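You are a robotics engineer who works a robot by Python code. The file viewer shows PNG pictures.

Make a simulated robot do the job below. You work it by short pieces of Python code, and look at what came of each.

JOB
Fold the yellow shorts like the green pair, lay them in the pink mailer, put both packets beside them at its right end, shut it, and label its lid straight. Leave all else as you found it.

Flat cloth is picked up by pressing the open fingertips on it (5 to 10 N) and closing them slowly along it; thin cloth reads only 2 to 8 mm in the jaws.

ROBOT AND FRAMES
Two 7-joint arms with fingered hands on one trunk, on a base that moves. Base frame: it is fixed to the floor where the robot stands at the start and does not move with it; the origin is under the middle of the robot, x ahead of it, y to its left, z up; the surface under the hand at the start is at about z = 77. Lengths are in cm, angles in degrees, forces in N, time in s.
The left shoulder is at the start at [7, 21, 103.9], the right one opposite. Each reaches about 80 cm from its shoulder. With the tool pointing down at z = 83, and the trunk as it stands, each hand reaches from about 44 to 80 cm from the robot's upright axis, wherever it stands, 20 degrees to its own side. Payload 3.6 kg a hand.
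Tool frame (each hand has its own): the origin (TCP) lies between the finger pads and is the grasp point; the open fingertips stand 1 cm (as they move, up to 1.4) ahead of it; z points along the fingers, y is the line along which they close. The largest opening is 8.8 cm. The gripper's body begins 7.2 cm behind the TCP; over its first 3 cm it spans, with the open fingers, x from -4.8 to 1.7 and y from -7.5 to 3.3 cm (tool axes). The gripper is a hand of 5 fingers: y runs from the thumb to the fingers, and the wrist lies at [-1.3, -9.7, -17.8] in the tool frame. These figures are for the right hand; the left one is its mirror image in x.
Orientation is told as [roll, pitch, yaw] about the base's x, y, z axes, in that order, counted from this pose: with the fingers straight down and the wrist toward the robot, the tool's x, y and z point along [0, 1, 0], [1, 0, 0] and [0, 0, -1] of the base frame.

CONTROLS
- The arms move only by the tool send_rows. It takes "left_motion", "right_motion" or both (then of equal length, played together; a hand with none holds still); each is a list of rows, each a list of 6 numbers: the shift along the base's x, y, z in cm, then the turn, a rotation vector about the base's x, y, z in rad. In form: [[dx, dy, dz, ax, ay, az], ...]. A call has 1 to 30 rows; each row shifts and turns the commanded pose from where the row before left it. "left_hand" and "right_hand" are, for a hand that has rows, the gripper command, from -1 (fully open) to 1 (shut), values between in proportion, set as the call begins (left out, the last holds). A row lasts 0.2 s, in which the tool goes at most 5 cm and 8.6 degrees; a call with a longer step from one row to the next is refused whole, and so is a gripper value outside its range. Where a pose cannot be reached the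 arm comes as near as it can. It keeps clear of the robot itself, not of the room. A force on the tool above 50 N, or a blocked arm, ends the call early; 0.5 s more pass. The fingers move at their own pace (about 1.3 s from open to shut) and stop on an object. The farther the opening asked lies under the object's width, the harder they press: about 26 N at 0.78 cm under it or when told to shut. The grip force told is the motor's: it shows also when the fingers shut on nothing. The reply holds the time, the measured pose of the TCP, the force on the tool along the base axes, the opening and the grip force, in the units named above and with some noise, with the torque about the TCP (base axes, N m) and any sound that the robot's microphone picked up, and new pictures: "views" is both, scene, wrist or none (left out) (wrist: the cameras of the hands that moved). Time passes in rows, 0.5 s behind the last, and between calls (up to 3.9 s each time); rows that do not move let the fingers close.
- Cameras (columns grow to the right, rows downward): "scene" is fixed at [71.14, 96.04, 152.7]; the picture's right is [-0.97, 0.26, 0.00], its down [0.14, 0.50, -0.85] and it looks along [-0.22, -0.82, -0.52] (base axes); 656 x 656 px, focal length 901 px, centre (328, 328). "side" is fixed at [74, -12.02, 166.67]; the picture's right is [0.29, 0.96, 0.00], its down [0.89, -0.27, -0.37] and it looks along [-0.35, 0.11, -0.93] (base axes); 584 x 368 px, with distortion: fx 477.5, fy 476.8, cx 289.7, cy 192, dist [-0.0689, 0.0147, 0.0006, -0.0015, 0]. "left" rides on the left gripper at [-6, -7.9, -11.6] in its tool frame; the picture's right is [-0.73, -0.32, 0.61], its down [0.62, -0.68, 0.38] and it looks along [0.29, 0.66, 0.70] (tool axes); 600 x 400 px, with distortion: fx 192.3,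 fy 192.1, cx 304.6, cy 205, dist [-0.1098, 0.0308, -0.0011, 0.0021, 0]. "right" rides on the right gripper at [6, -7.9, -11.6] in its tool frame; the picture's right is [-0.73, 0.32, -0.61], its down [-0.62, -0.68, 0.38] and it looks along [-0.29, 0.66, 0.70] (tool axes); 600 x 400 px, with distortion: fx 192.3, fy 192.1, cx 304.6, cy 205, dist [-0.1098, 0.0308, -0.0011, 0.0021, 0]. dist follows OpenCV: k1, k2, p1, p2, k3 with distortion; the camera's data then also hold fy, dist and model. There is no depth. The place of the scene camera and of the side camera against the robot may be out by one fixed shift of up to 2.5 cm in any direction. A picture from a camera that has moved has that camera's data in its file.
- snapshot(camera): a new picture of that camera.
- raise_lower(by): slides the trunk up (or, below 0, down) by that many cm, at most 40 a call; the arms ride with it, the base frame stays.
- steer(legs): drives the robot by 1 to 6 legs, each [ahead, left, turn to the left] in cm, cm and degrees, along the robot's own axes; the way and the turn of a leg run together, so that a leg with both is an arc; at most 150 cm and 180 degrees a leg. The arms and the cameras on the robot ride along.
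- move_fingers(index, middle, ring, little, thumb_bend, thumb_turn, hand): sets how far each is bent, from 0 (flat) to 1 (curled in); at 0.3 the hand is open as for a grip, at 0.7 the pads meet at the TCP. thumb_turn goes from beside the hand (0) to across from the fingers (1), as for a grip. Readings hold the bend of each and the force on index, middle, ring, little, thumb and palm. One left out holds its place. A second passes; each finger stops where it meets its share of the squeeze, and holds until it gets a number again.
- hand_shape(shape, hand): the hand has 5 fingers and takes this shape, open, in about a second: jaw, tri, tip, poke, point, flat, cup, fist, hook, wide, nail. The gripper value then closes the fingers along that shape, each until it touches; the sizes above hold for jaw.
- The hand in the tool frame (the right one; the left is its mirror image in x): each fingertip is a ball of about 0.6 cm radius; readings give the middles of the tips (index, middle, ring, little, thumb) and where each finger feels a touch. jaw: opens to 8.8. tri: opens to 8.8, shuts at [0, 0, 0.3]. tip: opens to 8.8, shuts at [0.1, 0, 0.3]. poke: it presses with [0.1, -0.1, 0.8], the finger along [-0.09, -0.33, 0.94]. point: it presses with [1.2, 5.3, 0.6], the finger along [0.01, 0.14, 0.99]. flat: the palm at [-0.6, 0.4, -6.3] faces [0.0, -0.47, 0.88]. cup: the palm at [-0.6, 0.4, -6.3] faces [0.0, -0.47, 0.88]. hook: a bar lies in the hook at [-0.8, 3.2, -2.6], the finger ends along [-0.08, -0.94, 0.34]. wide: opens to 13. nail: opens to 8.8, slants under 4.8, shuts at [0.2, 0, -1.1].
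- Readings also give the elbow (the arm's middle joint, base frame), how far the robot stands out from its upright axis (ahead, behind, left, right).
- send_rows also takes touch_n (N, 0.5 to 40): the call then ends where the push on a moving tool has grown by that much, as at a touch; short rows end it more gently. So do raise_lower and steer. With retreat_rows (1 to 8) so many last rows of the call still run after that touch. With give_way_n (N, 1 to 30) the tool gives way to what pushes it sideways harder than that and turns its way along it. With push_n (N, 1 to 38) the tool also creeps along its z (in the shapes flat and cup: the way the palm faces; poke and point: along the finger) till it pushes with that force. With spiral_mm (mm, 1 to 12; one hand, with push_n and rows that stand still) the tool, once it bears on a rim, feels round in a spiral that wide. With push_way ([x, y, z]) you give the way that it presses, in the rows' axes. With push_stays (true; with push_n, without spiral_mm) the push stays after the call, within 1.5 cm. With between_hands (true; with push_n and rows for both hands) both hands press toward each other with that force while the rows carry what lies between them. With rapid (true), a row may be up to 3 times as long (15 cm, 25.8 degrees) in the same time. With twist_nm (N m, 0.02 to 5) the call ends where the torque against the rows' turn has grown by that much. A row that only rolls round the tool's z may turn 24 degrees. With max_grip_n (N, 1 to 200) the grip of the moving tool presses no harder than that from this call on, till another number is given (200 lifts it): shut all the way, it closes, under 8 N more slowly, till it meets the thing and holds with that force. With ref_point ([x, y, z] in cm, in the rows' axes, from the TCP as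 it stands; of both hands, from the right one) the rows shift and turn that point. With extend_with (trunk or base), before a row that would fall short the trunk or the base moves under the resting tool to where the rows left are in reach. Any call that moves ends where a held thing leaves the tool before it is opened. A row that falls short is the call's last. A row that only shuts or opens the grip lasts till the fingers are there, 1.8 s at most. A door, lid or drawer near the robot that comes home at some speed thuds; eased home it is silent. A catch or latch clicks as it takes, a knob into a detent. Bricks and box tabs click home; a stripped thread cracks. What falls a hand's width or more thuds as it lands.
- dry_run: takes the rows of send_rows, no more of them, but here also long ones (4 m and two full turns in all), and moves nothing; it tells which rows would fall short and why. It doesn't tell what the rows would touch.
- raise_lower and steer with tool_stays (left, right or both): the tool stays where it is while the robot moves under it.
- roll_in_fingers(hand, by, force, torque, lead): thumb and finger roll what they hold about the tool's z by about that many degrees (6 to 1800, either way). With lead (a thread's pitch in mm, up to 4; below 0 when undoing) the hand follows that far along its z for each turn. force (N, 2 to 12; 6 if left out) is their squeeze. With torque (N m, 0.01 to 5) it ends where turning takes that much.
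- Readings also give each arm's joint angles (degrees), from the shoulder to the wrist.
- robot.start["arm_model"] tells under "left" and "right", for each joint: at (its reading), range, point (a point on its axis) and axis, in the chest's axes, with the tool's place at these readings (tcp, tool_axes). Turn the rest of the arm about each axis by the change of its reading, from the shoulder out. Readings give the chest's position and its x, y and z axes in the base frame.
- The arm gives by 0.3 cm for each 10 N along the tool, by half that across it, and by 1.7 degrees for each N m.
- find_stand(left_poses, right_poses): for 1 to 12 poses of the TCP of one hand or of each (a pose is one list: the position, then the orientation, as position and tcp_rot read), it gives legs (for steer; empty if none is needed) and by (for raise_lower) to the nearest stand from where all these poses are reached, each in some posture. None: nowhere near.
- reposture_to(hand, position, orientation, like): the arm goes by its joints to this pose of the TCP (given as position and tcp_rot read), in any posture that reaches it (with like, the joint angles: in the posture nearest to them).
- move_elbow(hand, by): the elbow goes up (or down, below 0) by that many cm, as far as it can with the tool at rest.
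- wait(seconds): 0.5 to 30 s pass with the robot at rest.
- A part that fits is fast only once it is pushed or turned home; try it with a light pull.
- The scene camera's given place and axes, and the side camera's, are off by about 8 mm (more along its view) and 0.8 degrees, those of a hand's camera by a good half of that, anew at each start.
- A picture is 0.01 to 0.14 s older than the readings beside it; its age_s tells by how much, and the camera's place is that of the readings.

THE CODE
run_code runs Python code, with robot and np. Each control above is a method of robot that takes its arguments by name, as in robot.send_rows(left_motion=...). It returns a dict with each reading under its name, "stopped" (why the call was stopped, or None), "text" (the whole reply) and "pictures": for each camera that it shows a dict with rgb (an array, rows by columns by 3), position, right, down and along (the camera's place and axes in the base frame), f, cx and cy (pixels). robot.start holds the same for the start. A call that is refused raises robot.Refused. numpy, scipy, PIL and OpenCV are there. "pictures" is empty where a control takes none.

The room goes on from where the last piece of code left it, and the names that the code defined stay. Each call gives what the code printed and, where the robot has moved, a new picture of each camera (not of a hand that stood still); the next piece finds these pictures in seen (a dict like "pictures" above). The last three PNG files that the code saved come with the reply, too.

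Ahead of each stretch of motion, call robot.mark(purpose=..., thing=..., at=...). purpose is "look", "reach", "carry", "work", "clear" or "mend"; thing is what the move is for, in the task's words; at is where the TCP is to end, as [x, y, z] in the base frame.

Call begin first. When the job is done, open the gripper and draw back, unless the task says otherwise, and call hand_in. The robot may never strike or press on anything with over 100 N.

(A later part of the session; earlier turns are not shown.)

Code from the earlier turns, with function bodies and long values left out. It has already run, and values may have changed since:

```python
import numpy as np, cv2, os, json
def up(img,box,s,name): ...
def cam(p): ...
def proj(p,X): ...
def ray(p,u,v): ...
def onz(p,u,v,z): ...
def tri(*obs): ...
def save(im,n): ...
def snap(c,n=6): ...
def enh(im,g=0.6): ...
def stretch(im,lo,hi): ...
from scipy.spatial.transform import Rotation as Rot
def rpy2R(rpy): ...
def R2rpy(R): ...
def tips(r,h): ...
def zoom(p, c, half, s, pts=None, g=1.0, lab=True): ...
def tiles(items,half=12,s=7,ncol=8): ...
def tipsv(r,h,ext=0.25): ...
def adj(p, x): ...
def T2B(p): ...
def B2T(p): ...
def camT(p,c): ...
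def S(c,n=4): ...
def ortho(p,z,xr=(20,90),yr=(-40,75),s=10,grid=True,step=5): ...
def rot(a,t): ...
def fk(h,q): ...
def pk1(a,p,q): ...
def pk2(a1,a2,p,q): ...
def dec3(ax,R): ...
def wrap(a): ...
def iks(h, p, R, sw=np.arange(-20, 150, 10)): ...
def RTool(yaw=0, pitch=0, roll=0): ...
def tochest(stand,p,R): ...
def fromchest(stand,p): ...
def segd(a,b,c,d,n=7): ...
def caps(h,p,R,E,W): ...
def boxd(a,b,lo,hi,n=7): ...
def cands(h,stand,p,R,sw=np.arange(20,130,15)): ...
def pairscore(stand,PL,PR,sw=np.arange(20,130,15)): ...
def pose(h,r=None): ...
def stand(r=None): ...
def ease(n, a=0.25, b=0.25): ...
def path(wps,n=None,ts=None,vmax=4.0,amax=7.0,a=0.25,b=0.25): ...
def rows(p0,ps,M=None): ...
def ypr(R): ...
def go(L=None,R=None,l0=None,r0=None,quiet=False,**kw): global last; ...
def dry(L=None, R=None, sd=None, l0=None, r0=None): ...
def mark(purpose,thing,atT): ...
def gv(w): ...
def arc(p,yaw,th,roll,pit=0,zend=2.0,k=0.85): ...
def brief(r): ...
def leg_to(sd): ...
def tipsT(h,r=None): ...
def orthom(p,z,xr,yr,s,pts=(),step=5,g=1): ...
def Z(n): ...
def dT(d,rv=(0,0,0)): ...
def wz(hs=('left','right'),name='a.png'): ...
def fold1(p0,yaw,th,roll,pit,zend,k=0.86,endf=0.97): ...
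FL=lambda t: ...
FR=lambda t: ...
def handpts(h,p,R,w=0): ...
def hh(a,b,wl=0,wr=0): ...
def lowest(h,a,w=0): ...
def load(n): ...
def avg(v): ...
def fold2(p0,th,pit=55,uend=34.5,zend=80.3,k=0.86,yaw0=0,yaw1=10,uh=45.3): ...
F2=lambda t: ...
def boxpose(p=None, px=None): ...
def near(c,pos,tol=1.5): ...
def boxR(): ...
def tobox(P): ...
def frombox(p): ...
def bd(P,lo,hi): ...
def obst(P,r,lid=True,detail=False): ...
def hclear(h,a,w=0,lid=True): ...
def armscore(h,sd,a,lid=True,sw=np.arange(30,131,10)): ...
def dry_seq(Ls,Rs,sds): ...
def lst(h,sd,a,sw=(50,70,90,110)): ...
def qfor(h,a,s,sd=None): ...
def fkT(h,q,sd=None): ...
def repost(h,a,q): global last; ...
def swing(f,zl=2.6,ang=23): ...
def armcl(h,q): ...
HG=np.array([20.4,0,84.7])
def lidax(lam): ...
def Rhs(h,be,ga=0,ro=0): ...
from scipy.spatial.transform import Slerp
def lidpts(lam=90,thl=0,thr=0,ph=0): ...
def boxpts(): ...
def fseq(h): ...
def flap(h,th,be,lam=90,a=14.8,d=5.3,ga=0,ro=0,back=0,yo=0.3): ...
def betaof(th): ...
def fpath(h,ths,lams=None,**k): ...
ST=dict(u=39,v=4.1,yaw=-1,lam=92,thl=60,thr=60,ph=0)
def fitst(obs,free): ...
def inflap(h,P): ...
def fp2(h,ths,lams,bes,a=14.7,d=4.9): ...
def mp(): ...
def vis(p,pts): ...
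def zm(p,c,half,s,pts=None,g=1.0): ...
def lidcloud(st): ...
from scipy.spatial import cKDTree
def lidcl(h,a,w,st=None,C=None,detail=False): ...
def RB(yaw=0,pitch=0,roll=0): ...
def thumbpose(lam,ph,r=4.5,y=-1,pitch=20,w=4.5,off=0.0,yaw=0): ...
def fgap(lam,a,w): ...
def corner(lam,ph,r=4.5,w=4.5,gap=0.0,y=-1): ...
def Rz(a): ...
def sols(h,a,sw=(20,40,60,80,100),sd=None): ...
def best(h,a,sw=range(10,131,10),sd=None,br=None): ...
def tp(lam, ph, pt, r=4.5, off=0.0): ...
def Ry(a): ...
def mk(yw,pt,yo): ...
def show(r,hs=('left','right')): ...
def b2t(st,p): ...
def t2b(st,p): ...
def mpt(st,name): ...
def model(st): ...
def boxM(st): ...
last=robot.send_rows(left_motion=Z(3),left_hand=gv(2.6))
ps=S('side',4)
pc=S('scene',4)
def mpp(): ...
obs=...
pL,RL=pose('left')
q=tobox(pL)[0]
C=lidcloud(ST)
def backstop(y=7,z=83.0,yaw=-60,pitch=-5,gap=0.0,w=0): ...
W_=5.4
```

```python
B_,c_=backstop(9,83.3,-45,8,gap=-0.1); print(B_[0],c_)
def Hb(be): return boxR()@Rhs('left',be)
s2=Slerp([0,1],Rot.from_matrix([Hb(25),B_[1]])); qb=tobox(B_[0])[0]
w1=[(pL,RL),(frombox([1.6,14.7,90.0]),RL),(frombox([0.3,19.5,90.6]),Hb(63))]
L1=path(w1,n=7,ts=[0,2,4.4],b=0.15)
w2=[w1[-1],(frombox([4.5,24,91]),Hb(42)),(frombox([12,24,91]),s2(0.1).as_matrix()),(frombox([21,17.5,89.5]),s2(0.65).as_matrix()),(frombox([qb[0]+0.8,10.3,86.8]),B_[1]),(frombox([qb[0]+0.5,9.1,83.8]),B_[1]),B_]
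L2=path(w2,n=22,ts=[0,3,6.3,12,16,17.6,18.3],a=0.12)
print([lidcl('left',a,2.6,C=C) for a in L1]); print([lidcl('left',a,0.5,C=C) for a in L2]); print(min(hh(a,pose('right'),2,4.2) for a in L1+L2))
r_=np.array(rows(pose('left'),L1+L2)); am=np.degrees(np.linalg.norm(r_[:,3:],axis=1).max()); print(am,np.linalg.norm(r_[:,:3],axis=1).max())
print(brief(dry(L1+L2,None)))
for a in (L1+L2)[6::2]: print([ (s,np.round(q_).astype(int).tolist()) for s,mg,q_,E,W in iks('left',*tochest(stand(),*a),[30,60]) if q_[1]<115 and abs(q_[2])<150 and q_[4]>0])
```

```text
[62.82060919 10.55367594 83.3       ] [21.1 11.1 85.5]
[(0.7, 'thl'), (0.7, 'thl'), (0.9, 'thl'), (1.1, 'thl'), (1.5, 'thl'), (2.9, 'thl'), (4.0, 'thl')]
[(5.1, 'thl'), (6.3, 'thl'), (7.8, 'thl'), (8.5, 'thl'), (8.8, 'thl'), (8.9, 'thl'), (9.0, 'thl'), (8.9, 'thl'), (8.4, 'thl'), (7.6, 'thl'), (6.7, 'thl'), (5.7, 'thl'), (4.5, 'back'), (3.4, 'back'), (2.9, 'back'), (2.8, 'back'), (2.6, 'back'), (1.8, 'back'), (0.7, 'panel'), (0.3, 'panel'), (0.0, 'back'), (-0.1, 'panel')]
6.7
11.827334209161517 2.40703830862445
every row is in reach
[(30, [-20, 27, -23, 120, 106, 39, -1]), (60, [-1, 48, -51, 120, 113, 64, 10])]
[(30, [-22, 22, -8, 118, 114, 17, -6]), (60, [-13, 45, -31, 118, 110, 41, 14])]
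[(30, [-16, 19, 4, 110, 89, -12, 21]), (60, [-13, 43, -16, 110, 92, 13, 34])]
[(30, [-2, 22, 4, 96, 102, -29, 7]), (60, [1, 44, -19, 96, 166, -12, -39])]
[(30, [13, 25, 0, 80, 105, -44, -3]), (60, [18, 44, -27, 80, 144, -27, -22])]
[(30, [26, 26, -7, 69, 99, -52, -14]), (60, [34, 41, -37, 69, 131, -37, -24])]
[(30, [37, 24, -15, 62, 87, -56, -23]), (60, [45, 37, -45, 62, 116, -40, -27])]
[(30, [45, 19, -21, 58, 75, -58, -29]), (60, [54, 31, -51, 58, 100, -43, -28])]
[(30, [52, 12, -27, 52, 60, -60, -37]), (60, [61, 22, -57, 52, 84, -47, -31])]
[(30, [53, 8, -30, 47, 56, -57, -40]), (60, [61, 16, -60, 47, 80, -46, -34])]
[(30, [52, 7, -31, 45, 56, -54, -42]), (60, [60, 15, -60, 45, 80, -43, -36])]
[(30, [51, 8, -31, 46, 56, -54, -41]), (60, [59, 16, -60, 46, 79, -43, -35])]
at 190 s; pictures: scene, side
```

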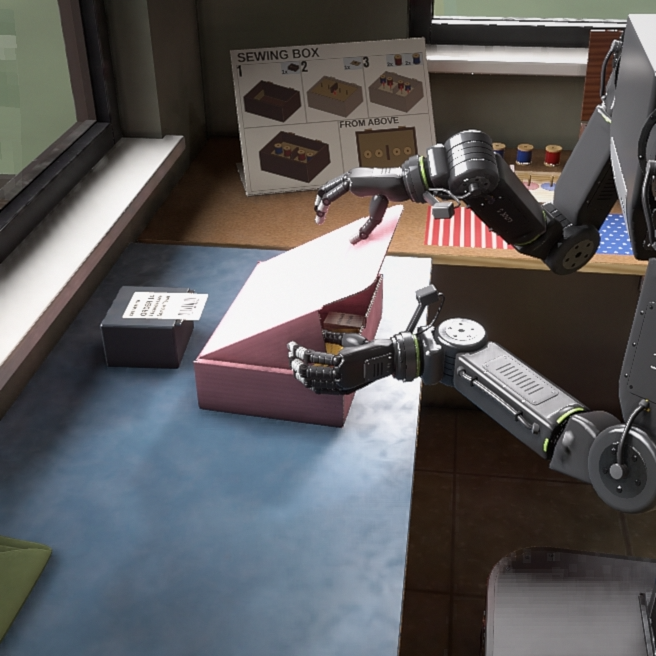

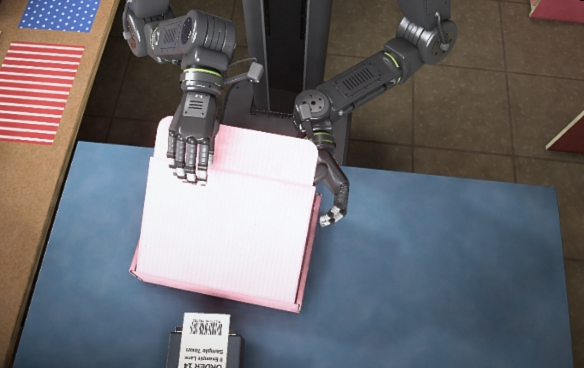

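```python
B0=(B_[0]+boxR()@np.array([0.5,0,0.3]),B_[1])
w2=[w1[-1],(frombox([4.5,24,91]),Hb(42)),(frombox([12,24,91]),s2(0.1).as_matrix()),(frombox([21,17.5,89.5]),s2(0.65).as_matrix()),(frombox([qb[0]+0.8,10.8,87.2]),s2(0.96).as_matrix()),B0]
L2=path(w2,n=24,ts=[0,3,6.3,12.2,15.8,17.8],a=0.1,b=0.15)
r_=np.array(rows(pose('left'),L1+L2)); am=np.degrees(np.linalg.norm(r_[:,3:],axis=1).max()); print(am)
TT=cKDTree(np.concatenate(list(C.values())))
def forearm(h,a,sw):
    o=[]
    for s,mg,q_,E,W in iks(h,*tochest(stand(),*a),sw):
        t=np.linspace(0,1,12)[:,None]; P=np.array([fromchest(stand(),x) for x in E+t*(W-E)]); o.append(TT.query(P)[0].min()-4.7)
    return round(min(o),1)
print([forearm('left',a,[20,40,60]) for a in L2[::3]+[B_]])
d=brief(dry(L1+L2[1::2],None)); print(d)
if 'every row' in d and am<8.55:
    mark('mend','mailer',B0[0])
    go(L1,None,quiet=True); print(last['stopped'])
    go(L2,None,left_hand=1,max_grip_n=200); show(last,['right'])
```

```text
8.906872276319254
[np.float64(15.1), np.float64(17.4), np.float64(19.0), np.float64(19.2), np.float64(16.1), np.float64(12.0), np.float64(6.8), np.float64(3.7), np.float64(2.9)]
every row is in reach
at 190 s; pictures: scene, side
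```

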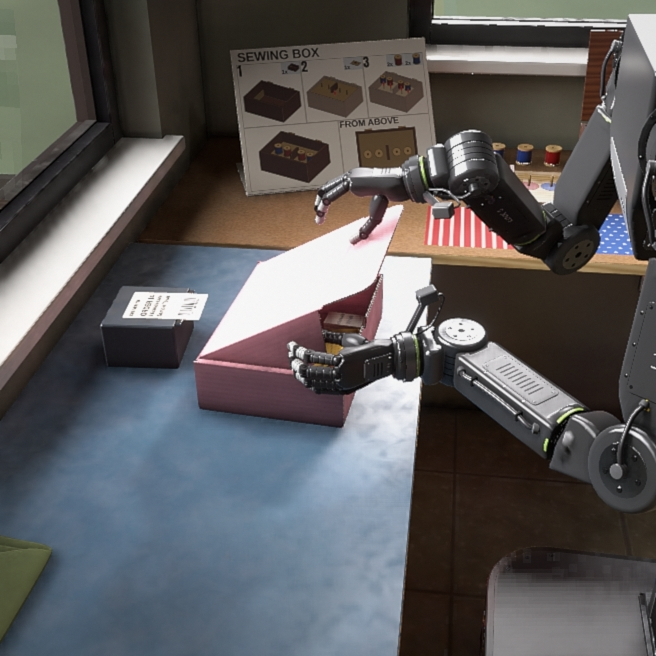

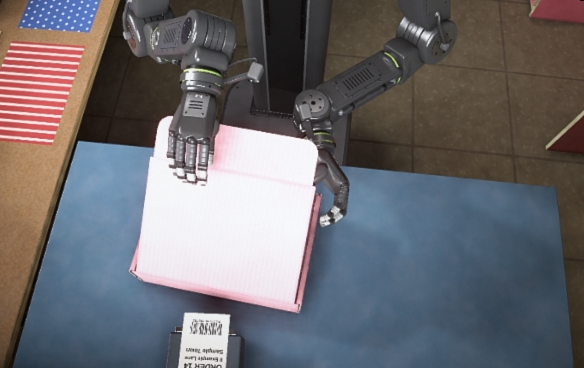

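```python
L2=path(w2,n=26,ts=[0,3,6.3,12.2,15.8,17.8],a=0.1,b=0.15)
r_=np.array(rows(pose('left'),L1+L2)); am=np.degrees(np.linalg.norm(r_[:,3:],axis=1).max()); print(am)
d=brief(dry(L1[::2]+L2,None)); print(d)
if 'every row' in d and am<8.55:
    mark('mend','mailer',B0[0])
    go(L1,None,quiet=True); print(last['stopped'])
    go(L2,None,left_hand=1,max_grip_n=200); show(last,['right'])
```

```text
8.214414924120462
every row is in reach
None
t 197.4 stopped: None | stand [ -4.9   6.   -2.1 118.8] | sound None
  left p [63.33 10.64 83.54] box [23.7   9.13 83.54] F [-1.1 -0.2  0.7] mean None w 0.01 g 26.0 ff [0.0, 0.0, 0.0, 0.1, 0.0, 0.0] 
     q [84.5, 13.6, -128.4, 45.8, -18.3, 21.7, 121.2] elb [ 33.  31. 114.] touch None
t 197.4 stopped: None | stand [ -4.9   6.   -2.1 118.8] | sound None
  right p [43.25 -0.4  97.84] box [ 4.68 -3.66 97.84] F [0.7 0.1 0.6] mean None w 4.18 g 0.1 ff [0.0, 0.0, 0.0, 0.0, 1.1, 0.1] 
     q [12.9, 8.9, -39.6, 131.3, 152.7, 79.2, -145.1] elb [ 10. -19.  90.] touch [None, None, None, None, [0.29, -3.44, 0.44]]
at 197 s; pictures: scene, left, side
```

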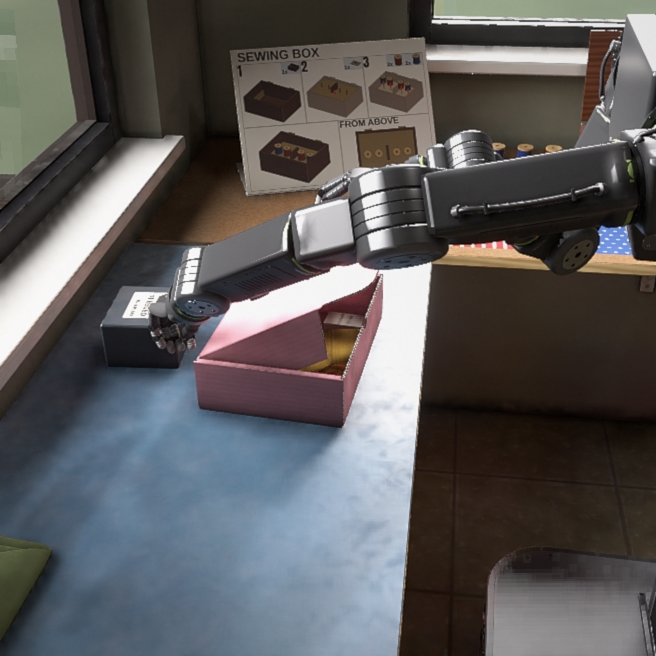

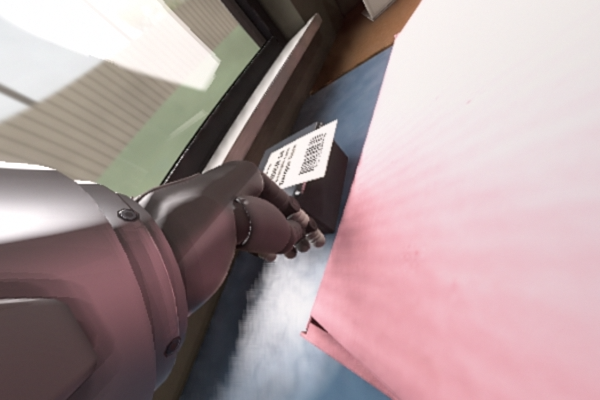

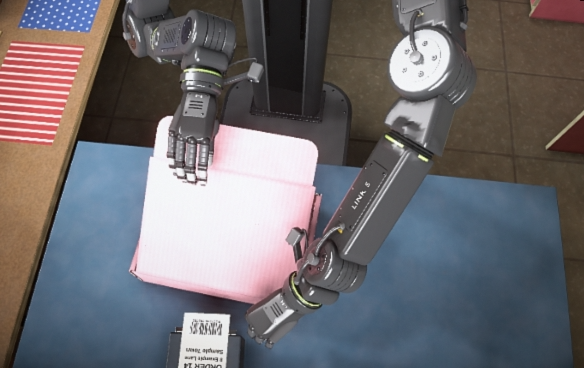

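```python
print(last['left_fingertips'],last['left_bend']); print(np.round(tobox(tipsT('left')),2))
pl=S('left',4); ps=S('side',4); pc=S('scene',4)
pL,RL=pose('left'); P,r_=handpts('left',pL,RL,0)
edge=[frombox([20.45,y,84.8]) for y in (3,6,9,12,14.9)]
save(zm(pl,(300,240),(90,100),5,pts=list(tipsT('left'))+edge+list(P[20:24]),g=1.2),'a.png')
save(zm(pc,(190,330),(60,50),8,pts=list(tipsT('left'))+edge,g=1.2),'b.png')
```

```text
[[-0.37, -0.42, 0.03], [1.04, -0.1, 0.04], [2.19, 0.15, -0.05], [3.61, 0.42, -1.12], [0.19, 1.47, -0.61]] [0.74, 0.73, 0.71, 0.71, 0.73, 1.0]
[[23.15  9.16 83.45]
 [24.37  9.93 83.48]
 [25.35 10.58 83.6 ]
 [26.44 11.51 84.68]
 [24.81  8.3  84.35]]
at 197 s; pictures: a.png, b.png
```

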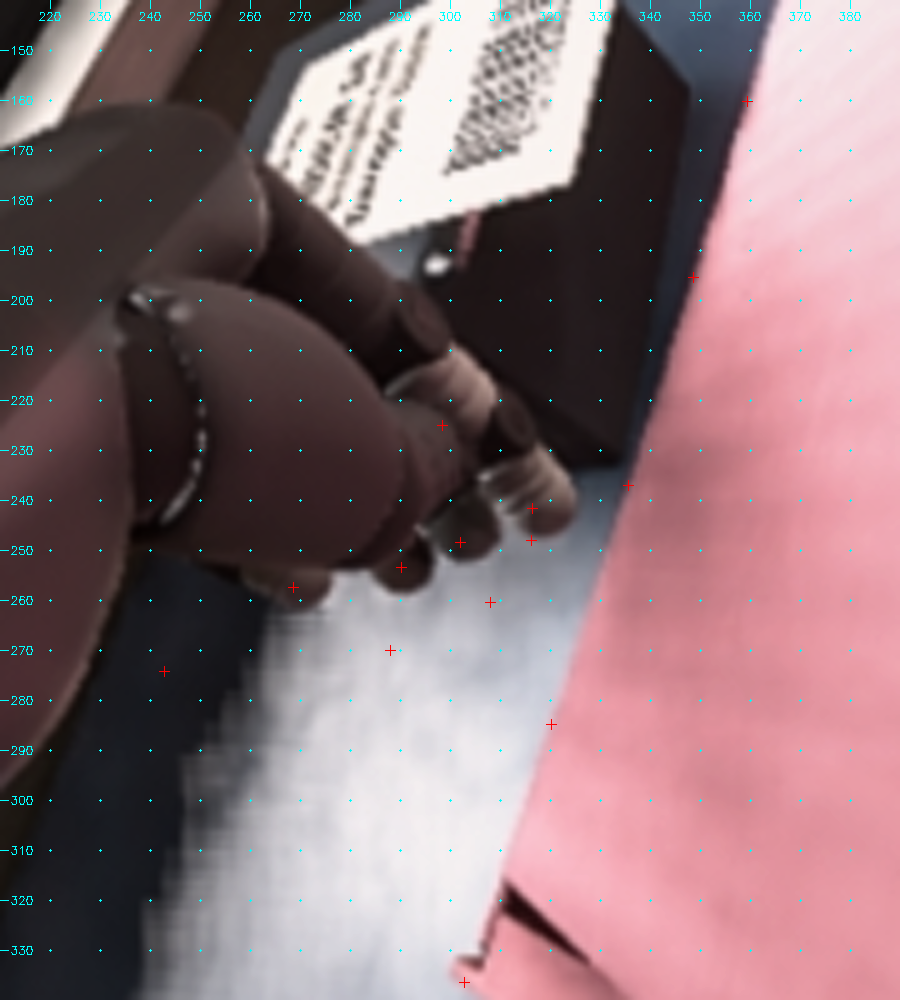

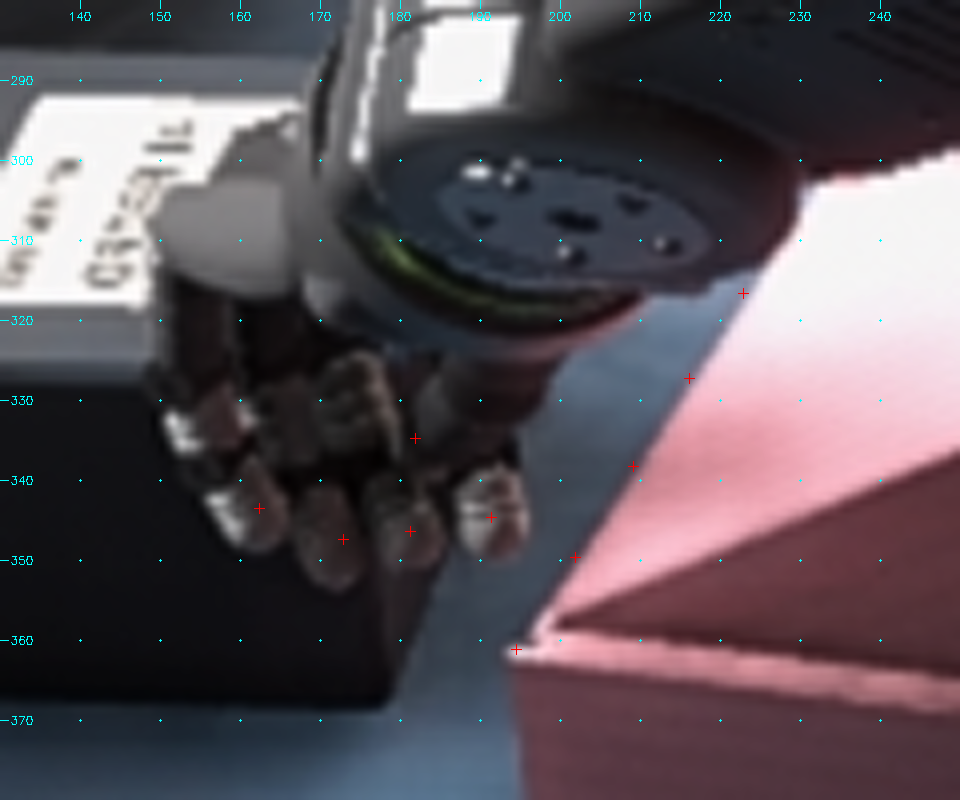

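```python
pL,RL=pose('left'); it=np.array(last['left_fingertips'][0]); RP_=RB(-48,5)
def atidx(b,R_): return (frombox(b)-R_@it,R_)
i0=tobox(tipsT('left')[0])[0]
w=[(pL,RL),atidx([22.5,8.6,86.2],RL),atidx([20.6,7.0,87.2],RP_),atidx([19.65,6.5,86.45],RP_)]
L=path(w,n=8)
P,r_=handpts('left',*L[-1],0); print(np.round(TT.query(P[24:])[0]-r_[24:],1),hh(L[-1],thumbpose(30,100,5.5,0.5,40,5.4,yaw=8),0,5.4))
d=brief(dry(L,None)); print(d)
if 'every row' in d:
    mark('work','mailer',L[-1][0]-[0,0,0.45])
    go(L,None,quiet=True)
    last=robot.send_rows(left_motion=Z(6),push_n=8,push_way=[0,0,-1],push_stays=True); show(last)
    print(np.round(tobox(tipsT('left')),2))
```

```text
[7.2 6.8 6.9 7.8 7.4 7.4 8.3 7.9 8.  6.4 8.2 3.6 6.8] 5.8
every row is in reach
t 201.1 stopped: None | stand [ -5.    6.   -2.1 118.6] | sound None
  left p [59.71  8.07 86.37] box [20.32  6.25 86.37] F [ 1.8 -1.2  8.5] mean [ 1.2 -0.5  6.1] w 0.01 g 25.4 ff [8.5, 0.0, 0.0, 0.1, 0.1, 0.0] 
     q [95.4, 13.3, -137.7, 62.0, -19.1, 15.9, 130.0] elb [ 33.  31. 120.] touch [[-0.85, -0.42, 0.57], None, None, None, None]
  right p [43.16 -0.31 97.76] box [ 4.59 -3.57 97.76] F [-0.1 -0.1  0.8] mean [1.1 0.3 1. ] w 4.37 g 0.1 ff [0.0, 0.0, 0.0, 0.1, 0.4, 0.0] 
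     q [12.9, 8.9, -39.6, 131.2, 152.7, 79.1, -145.0] elb [ 10. -19.  90.] touch [None, None, None, None, [0.34, -3.36, 0.99]]
[[19.59  6.27 86.27]
 [21.03  7.01 86.32]
 [22.05  7.6  86.44]
 [23.22  8.42 87.53]
 [21.51  5.22 87.08]]
at 201 s; pictures: scene, left, side
```

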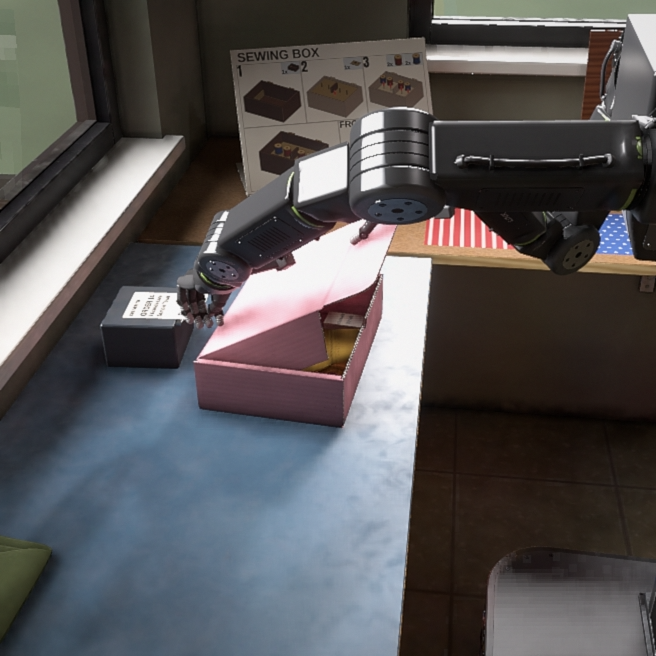

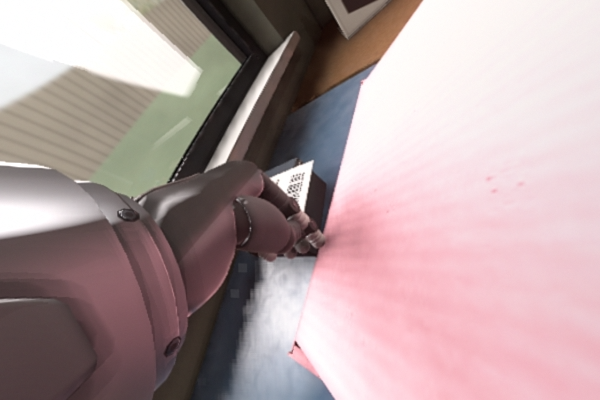

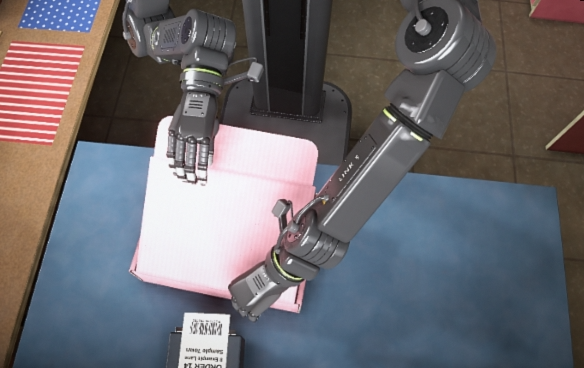

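```python
def thumbat(lam,ph,r,y,pitch,yaw,tip,off=0.0):
    ea,en=lidax(lam); f=np.radians(ph); ff=np.cos(f)*ea+np.sin(f)*en; no=np.sin(f)*ea-np.cos(f)*en
    t=frombox(HG+20.15*ea+r*ff+(0.75+off)*no+[0,y,0]); R_=RB(yaw,pitch); return t-R_@np.array(tip),R_
ea,en=lidax(ST['lam']); t_=tobox(tipsT('right')[4])[0]-HG; print('thumb a,n',t_@ea,t_@en,last['right_fingertips'][4]); off0=-(t_@en)-0.75
TIP=[0,-3.3,0.22]
w=[pose('right'),thumbat(30,0,3.3,-1.7,33,6.5,[0,-3.1,0.25],off0+0.1),thumbat(30,0,6.4,0.5,37,8,TIP,off0)]
Rr=path(w,n=7)
d=brief(dry(None,Rr)); print(d)
if 'every row' in d:
    mark('reach','front flap of the lid',Rr[-1][0]); go(None,Rr,right_hand=gv(5.4),max_grip_n=200); show(last,['left'])
    t_=tobox(tipsT('right')[4])[0]-HG; print('thumb a,n',t_@ea,t_@en,last['right_fingertips'])
```

```text
thumb a,n 21.34442003613628 -0.7369873131836834 [-0.01, -2.91, 0.22]
every row is in reach
t 203.7 stopped: None | stand [ -5.    6.   -2.1 118.7] | sound None
  right p [ 39.43   4.41 100.75] box [  0.45   0.79 100.75] F [-0.1 -0.1  0.6] mean None w 5.41 g 0.1 ff [0.0, 0.1, 0.0, 0.0, 0.1, 0.0] 
     q [10.0, 1.8, -47.0, 135.3, 143.4, 80.4, -149.1] elb [  8. -14.  89.] touch None
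t 203.7 stopped: None | stand [ -5.    6.   -2.1 118.7] | sound None
  left p [59.7   8.09 86.38] box [20.31  6.26 86.38] F [ 0.5 -1.6  8.2] mean None w 0.01 g 25.1 ff [8.1, 0.1, 0.0, 0.0, 0.0, 0.0] 
     q [95.5, 13.3, -137.8, 62.1, -19.0, 16.0, 130.1] elb [ 33.  31. 120.] touch [[-0.81, -0.36, 0.61], None, None, None, None]
thumb a,n 26.428310347848413 -0.7685812655338975 [[0.46, 3.3, 0.32], [-0.94, 3.34, 0.32], [-2.38, 3.4, -0.05], [-3.52, 3.53, -1.06], [-0.03, -3.39, 0.21]]
at 204 s; pictures: scene, right, side
```

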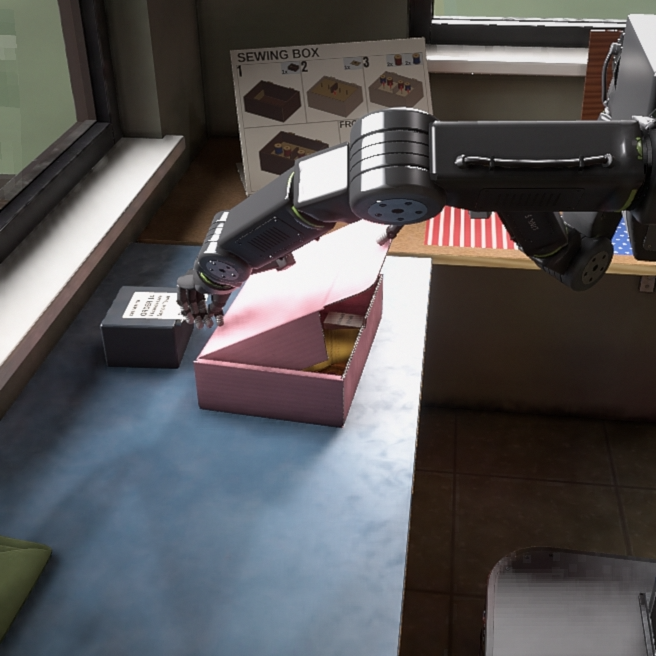

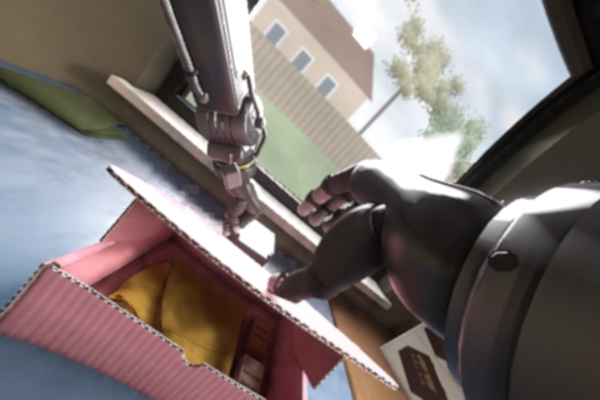

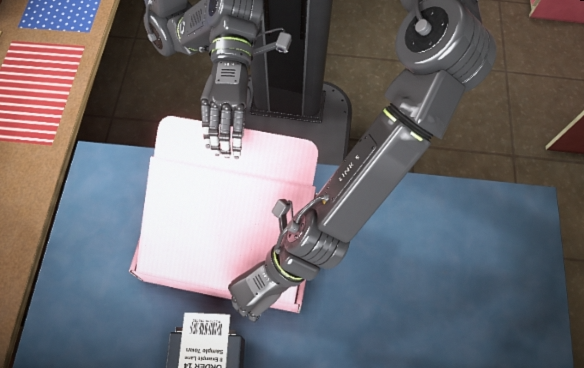

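```python
s=np.array(ease(8,0.25,0.2))
Rr=[thumbat(30+1.5*x,48*x,6.3-0.45*x,0.7,37+3*x,8,TIP) for x in s]
d=brief(dry(None,Rr)); print(d)
if 'every row' in d:
    mark('work','front flap of the lid',Rr[-1][0]); go(None,Rr); show(last,['left'])
    ps=S('side',3); pc=S('scene',3); ST.update(ph=45,lam=31)
    save(zm(pc,(305,310),(125,125),4,pts=mpp()),'b.png')
```

```text
every row is in reach
t 205.9 stopped: None | stand [ -5.    6.   -2.1 118.7] | sound None
  right p [38.6   4.82 96.86] box [-0.42  1.13 96.86] F [0.1 0.5 1.6] mean None w 5.41 g 0.0 ff [0.1, 0.0, 0.0, 0.0, 1.1, 0.1] 
     q [4.4, 7.3, -50.3, 132.2, 136.1, 70.9, -139.6] elb [  5. -17.  88.] touch [None, None, None, None, [0.33, -3.82, 1.01]]
t 205.9 stopped: None | stand [ -5.    6.   -2.1 118.7] | sound None
  left p [59.62  8.13 86.13] box [20.22  6.3  86.13] F [ 1.  -1.4  8. ] mean None w 0.01 g 25.5 ff [8.5, 0.1, 0.0, 0.0, 0.1, 0.0] 
     q [95.2, 13.3, -137.7, 61.9, -19.1, 15.9, 129.9] elb [ 33.  31. 119.] touch [[-0.77, -0.4, 0.53], None, None, None, None]
at 206 s; pictures: scene, right, side, b.png
```

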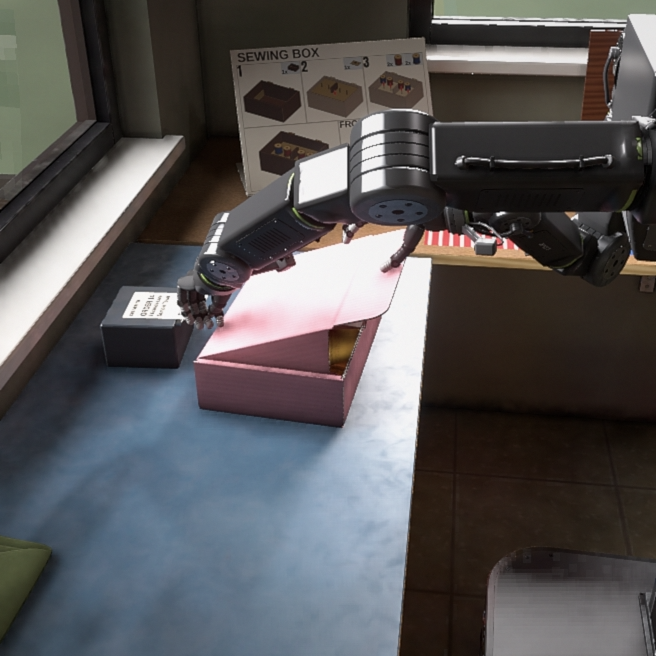

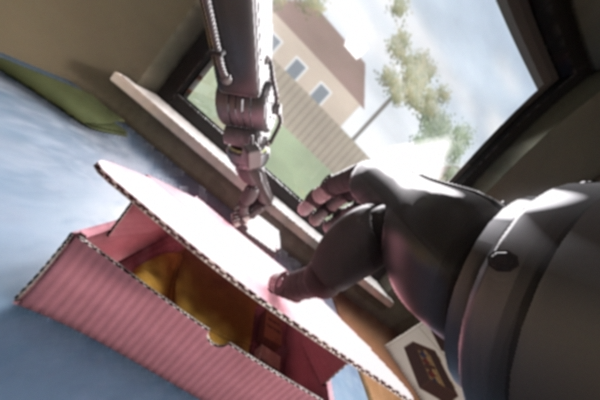

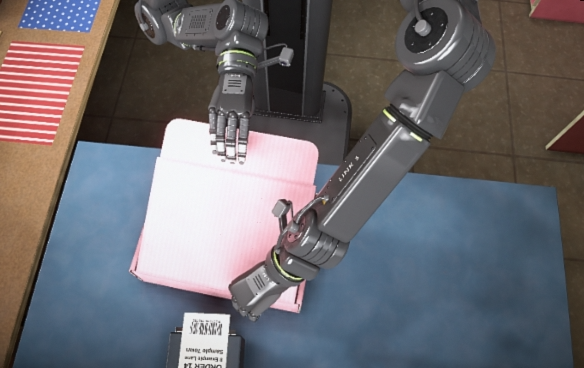

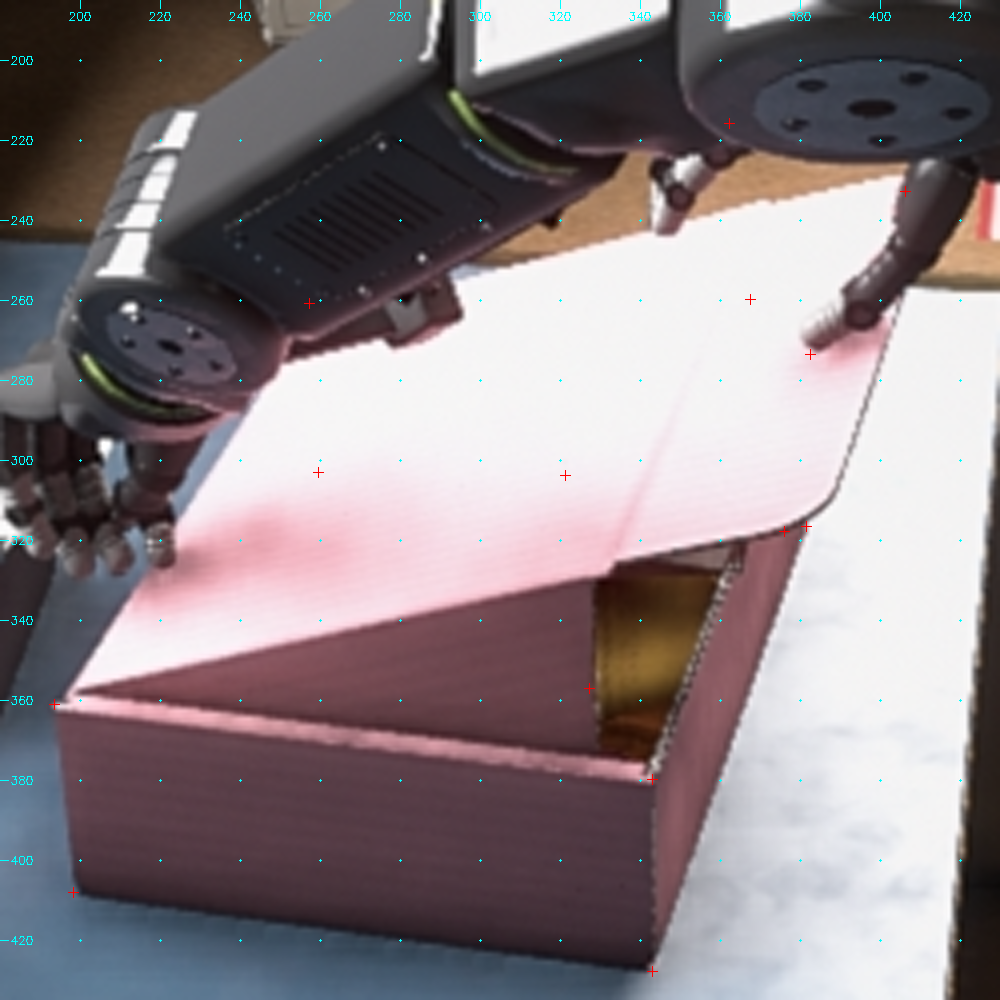

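```python
ST.update(lam=21,ph=3)
fitst([(pc,'LC',(333,327)),(pc,'LFb',(343,427)),(pc,'LF',(343.5,379.5)),(pc,'LB',(193.5,361.5)),(pc,'LBb',(199,408.5)),(pc,'LE',(386,310)),(ps,'LC',(315,185.5)),(ps,'RC',(156.5,156)),(ps,'LE',(314.5,145)),(ps,'RE',(172,118.5))],['u','v','yaw','lam','ph'])
save(zm(ps,(235,215),(125,110),4,pts=mpp()),'c.png')
ea,en=lidax(ST['lam']); t_=tobox(tipsT('right')[4])[0]-HG; print('thumb a,n',t_@ea,t_@en)
def pinchat(lam,ph,pitch,r=5.3,y=0,yaw=5,back=0.0,yo=0.3):
    ea,en=lidax(lam); f=np.radians(ph); ff=np.cos(f)*ea+np.sin(f)*en
    t=frombox(HG+20.15*ea+r*ff+[0,y,0]); R_=RB(yaw,pitch); return t-R_@np.array([0,-yo,0.3+back]),R_
K=[thumbat(ST['lam'],0,8.5,0,42,6,[0,-4.6,0.15],-1.0),pinchat(24,0,58,back=1),pinchat(24,0,66),pinchat(33,8,78),pinchat(42,25,90),pinchat(42,50,92),pinchat(42,75,95),pinchat(42,100,97)]
for a in K: print(np.round(a[0],1),best('right',a,br=1,sw=(10,20,30,40,50)),hh(pose('left'),a,0,2),lowest('right',a,2),obst(*handpts('right',*a,2),lid=False))
print(brief(dry(None,K)))
```

```text
{'u': 38.91, 'v': 3.57, 'yaw': -5.13, 'lam': 20.92, 'thl': 87, 'thr': 86, 'ph': -0.8, 'tilt': 0, 'roll': 0, 'dz': 0}
[[0.4, -0.8], [-0.0, 0.4], [-0.4, -0.1], [0.2, -0.9], [-0.5, -0.8], [0.1, 0.6], [-1.0, 0.4], [1.6, 1.9], [1.8, -2.0], [-1.3, -0.6]]
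thumb a,n 25.156494310348744 -0.7488664625431525
[35.8  4.2 97.9] (6, 10, [4, 10, -56, 136, 129, 75, -136]) 10.7 95.8 (11.8, 'front')
[35.1  3.8 96. ] (16, 10, [-1, 17, -60, 128, 104, 63, -113]) 11.7 92.4 (9.9, 'front')
[35.9  3.8 95.4] (22, 10, [-3, 17, -59, 122, 91, 58, -101]) 11.2 89.0 (8.9, 'front')
[37.4  3.7 98.3] (26, 10, [-2, 15, -55, 118, 76, 53, -89]) 10.4 87.7 (10.6, 'front')
[ 39.    3.5 100. ] (29, 10, [-1, 12, -50, 110, 57, 52, -72]) 9.8 85.5 (11.0, 'front')
[38.8  3.6 97.7] (24, 10, [-2, 12, -50, 104, 51, 57, -65]) 9.6 82.6 (8.7, 'front')
[39.6  3.5 95.6] (20, 10, [-1, 10, -48, 96, 45, 61, -57]) 9.0 79.6 (6.2, 'front')
[41.2  3.3 93.9] (17, 10, [1, 8, -46, 88, 40, 64, -50]) 8.2 77.4 (3.9, 'front')
every row is in reach
at 206 s; pictures: scene, side, c.png
```

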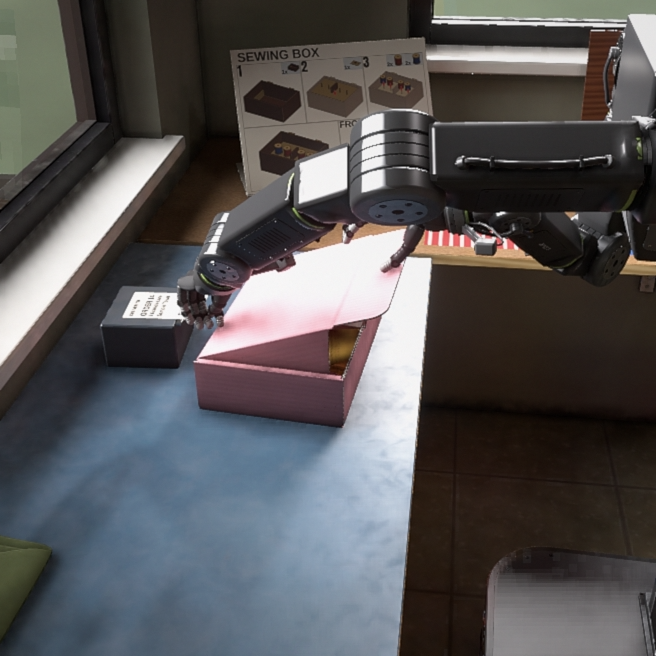

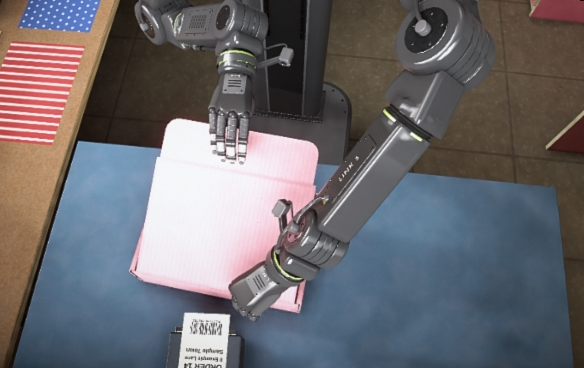

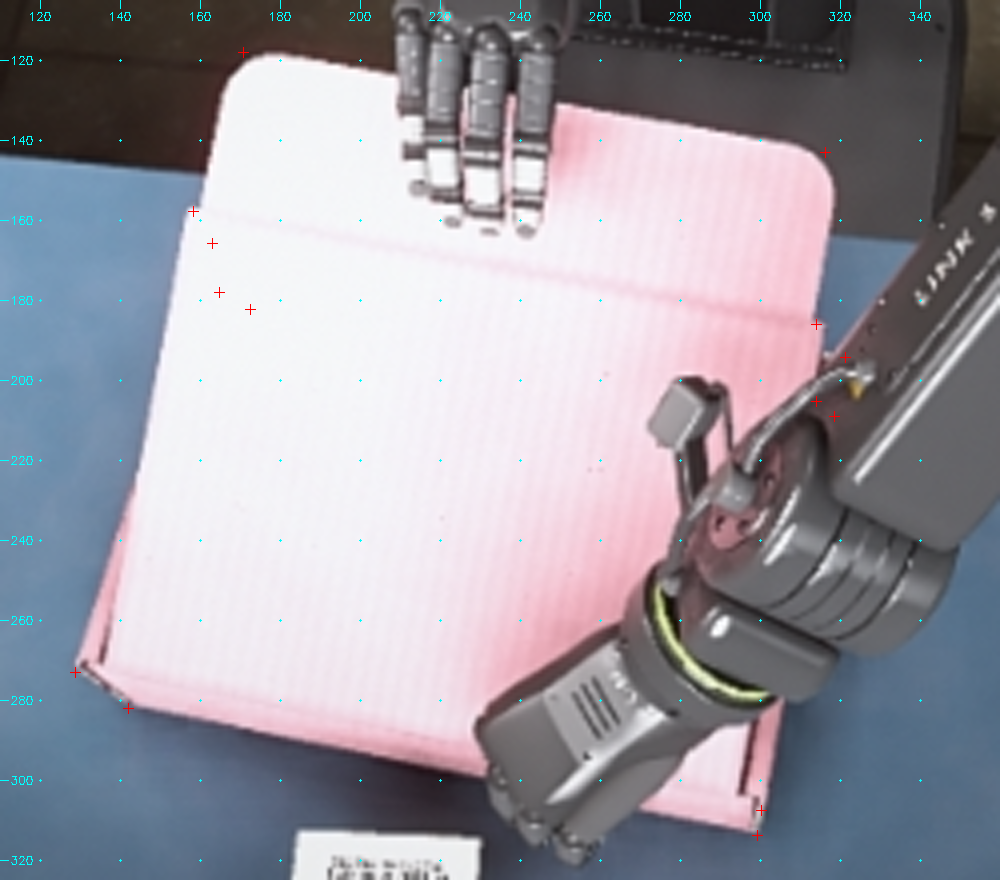

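```python
P,r_=handpts('left',*pose('left'),0); a_,Pj=fkT('left',last['left_joint angles']); t=np.linspace(0,1,12)[:,None]; FA=Pj[3]+t*(Pj[5]-Pj[3])
for lam in (30,34,37,40,43):
    T2=cKDTree(np.concatenate(list(lidcloud(dict(ST,lam=lam,ph=0)).values()))); print(lam,np.round((T2.query(P[22:])[0]-r_[22:])[[0,1,11,12,13,14]],1),round(T2.query(FA)[0].min()-4.7,1))
l0=ST['lam']
w=[pose('right'),thumbat(l0,0,7.2,0.5,42,7,[0,-4.0,0.2],0.1),thumbat(l0,0,8.6,0,48,5,[0,-4.3,0.15],-1.0)]
Rr=path(w,n=5)
d=brief(dry(None,Rr)); print(d)
if 'every row' in d:
    mark('mend','front flap of the lid',Rr[-1][0]); go(None,Rr,right_hand=gv(7.4)); show(last,['left'])
```

```text
30 [2.  3.6 6.  7.9 3.3 6.4] 8.1
34 [1.7 3.1 5.3 6.8 2.2 5.4] 7.1
37 [1.4 2.7 4.7 6.  1.3 4.6] 6.2
40 [1.2 2.3 4.1 5.1 0.4 3.8] 5.3
43 [ 0.9  1.9  3.5  4.2 -0.5  3. ] 4.4
every row is in reach
t 207.4 stopped: None | stand [ -5.1   6.1  -2.1 118.6] | sound None
  right p [35.3   4.12 97.89] box [-3.65  0.23 97.89] F [-0.3  0.1  0.1] mean None w 7.58 g 0.0 ff [0.0, 0.0, 0.1, 0.1, 0.0, 0.1] 
     q [-2.3, 10.1, -55.7, 135.1, 119.0, 66.7, -132.3] elb [  2. -18.  88.] touch None
t 207.4 stopped: None | stand [ -5.1   6.1  -2.1 118.6] | sound None
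  left p [59.62  8.11 86.09] box [20.22  6.37 86.09] F [-0.9 -1.5  7.9] mean None w 0.01 g 26.0 ff [7.8, 0.0, 0.0, 0.0, 0.0, 0.0] 
     q [95.0, 13.1, -137.6, 61.5, -19.0, 16.2, 129.9] elb [ 33.  31. 119.] touch [[-0.8, -0.4, 0.63], None, None, None, None]
at 207 s; pictures: scene, right, side
```

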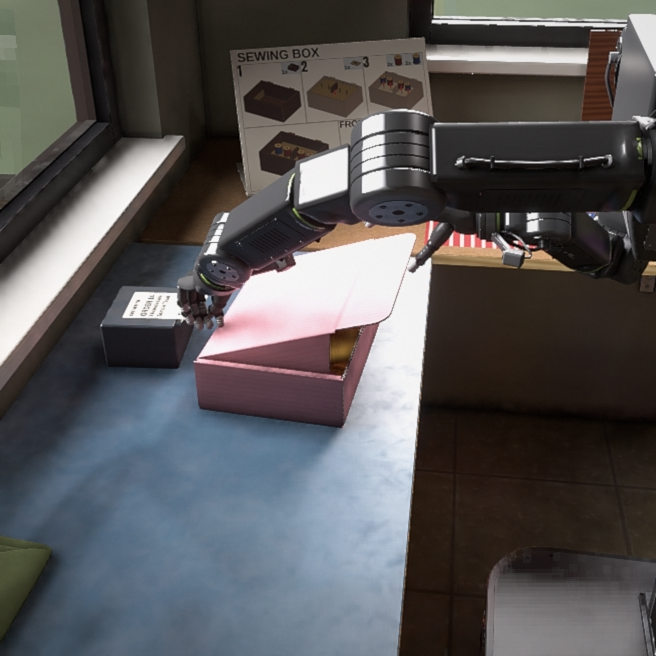

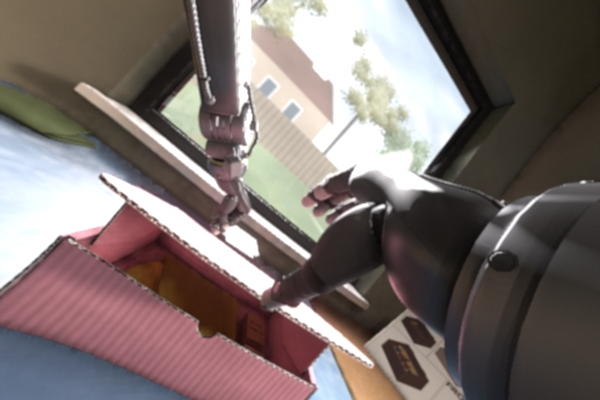

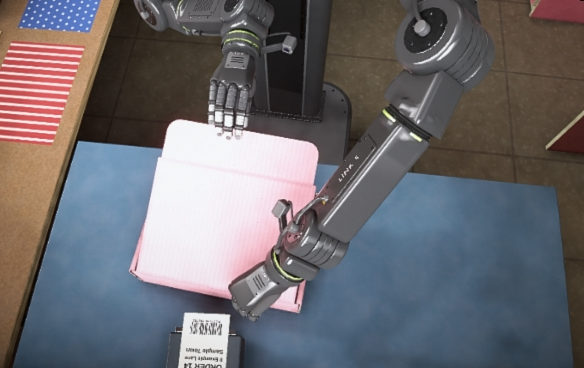

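```python
ps=S('side',3); pc=S('scene',3); pr=S('right',3)
ST.update(lam=19.5,ph=1)
def tipedge(st): 
    ea,en=lidax(st['lam']); f=np.radians(st['ph']); return [frombox(HG+20.15*ea+7.3*(np.cos(f)*ea+np.sin(f)*en)+[0,y,0]) for y in (-11,-6,0,6,11)]
save(zm(pc,(355,300),(85,85),6,pts=mpp()+tipedge(ST)+list(tipsT('right'))),'b.png')
save(zm(pr,(240,280),(160,120),3,pts=mpp()+tipedge(ST)+list(tipsT('right'))),'a.png')
print(np.round(tobox(tipsT('right')),2))
```

```text
[[-6.2000e-01  9.8000e-01  1.0087e+02]
 [-5.5000e-01 -3.5000e-01  1.0087e+02]
 [-5.8000e-01 -1.8200e+00  1.0106e+02]
 [-1.4800e+00 -3.2800e+00  1.0199e+02]
 [-6.2900e+00 -4.0000e-02  9.4370e+01]]
at 207 s; pictures: b.png, a.png
```

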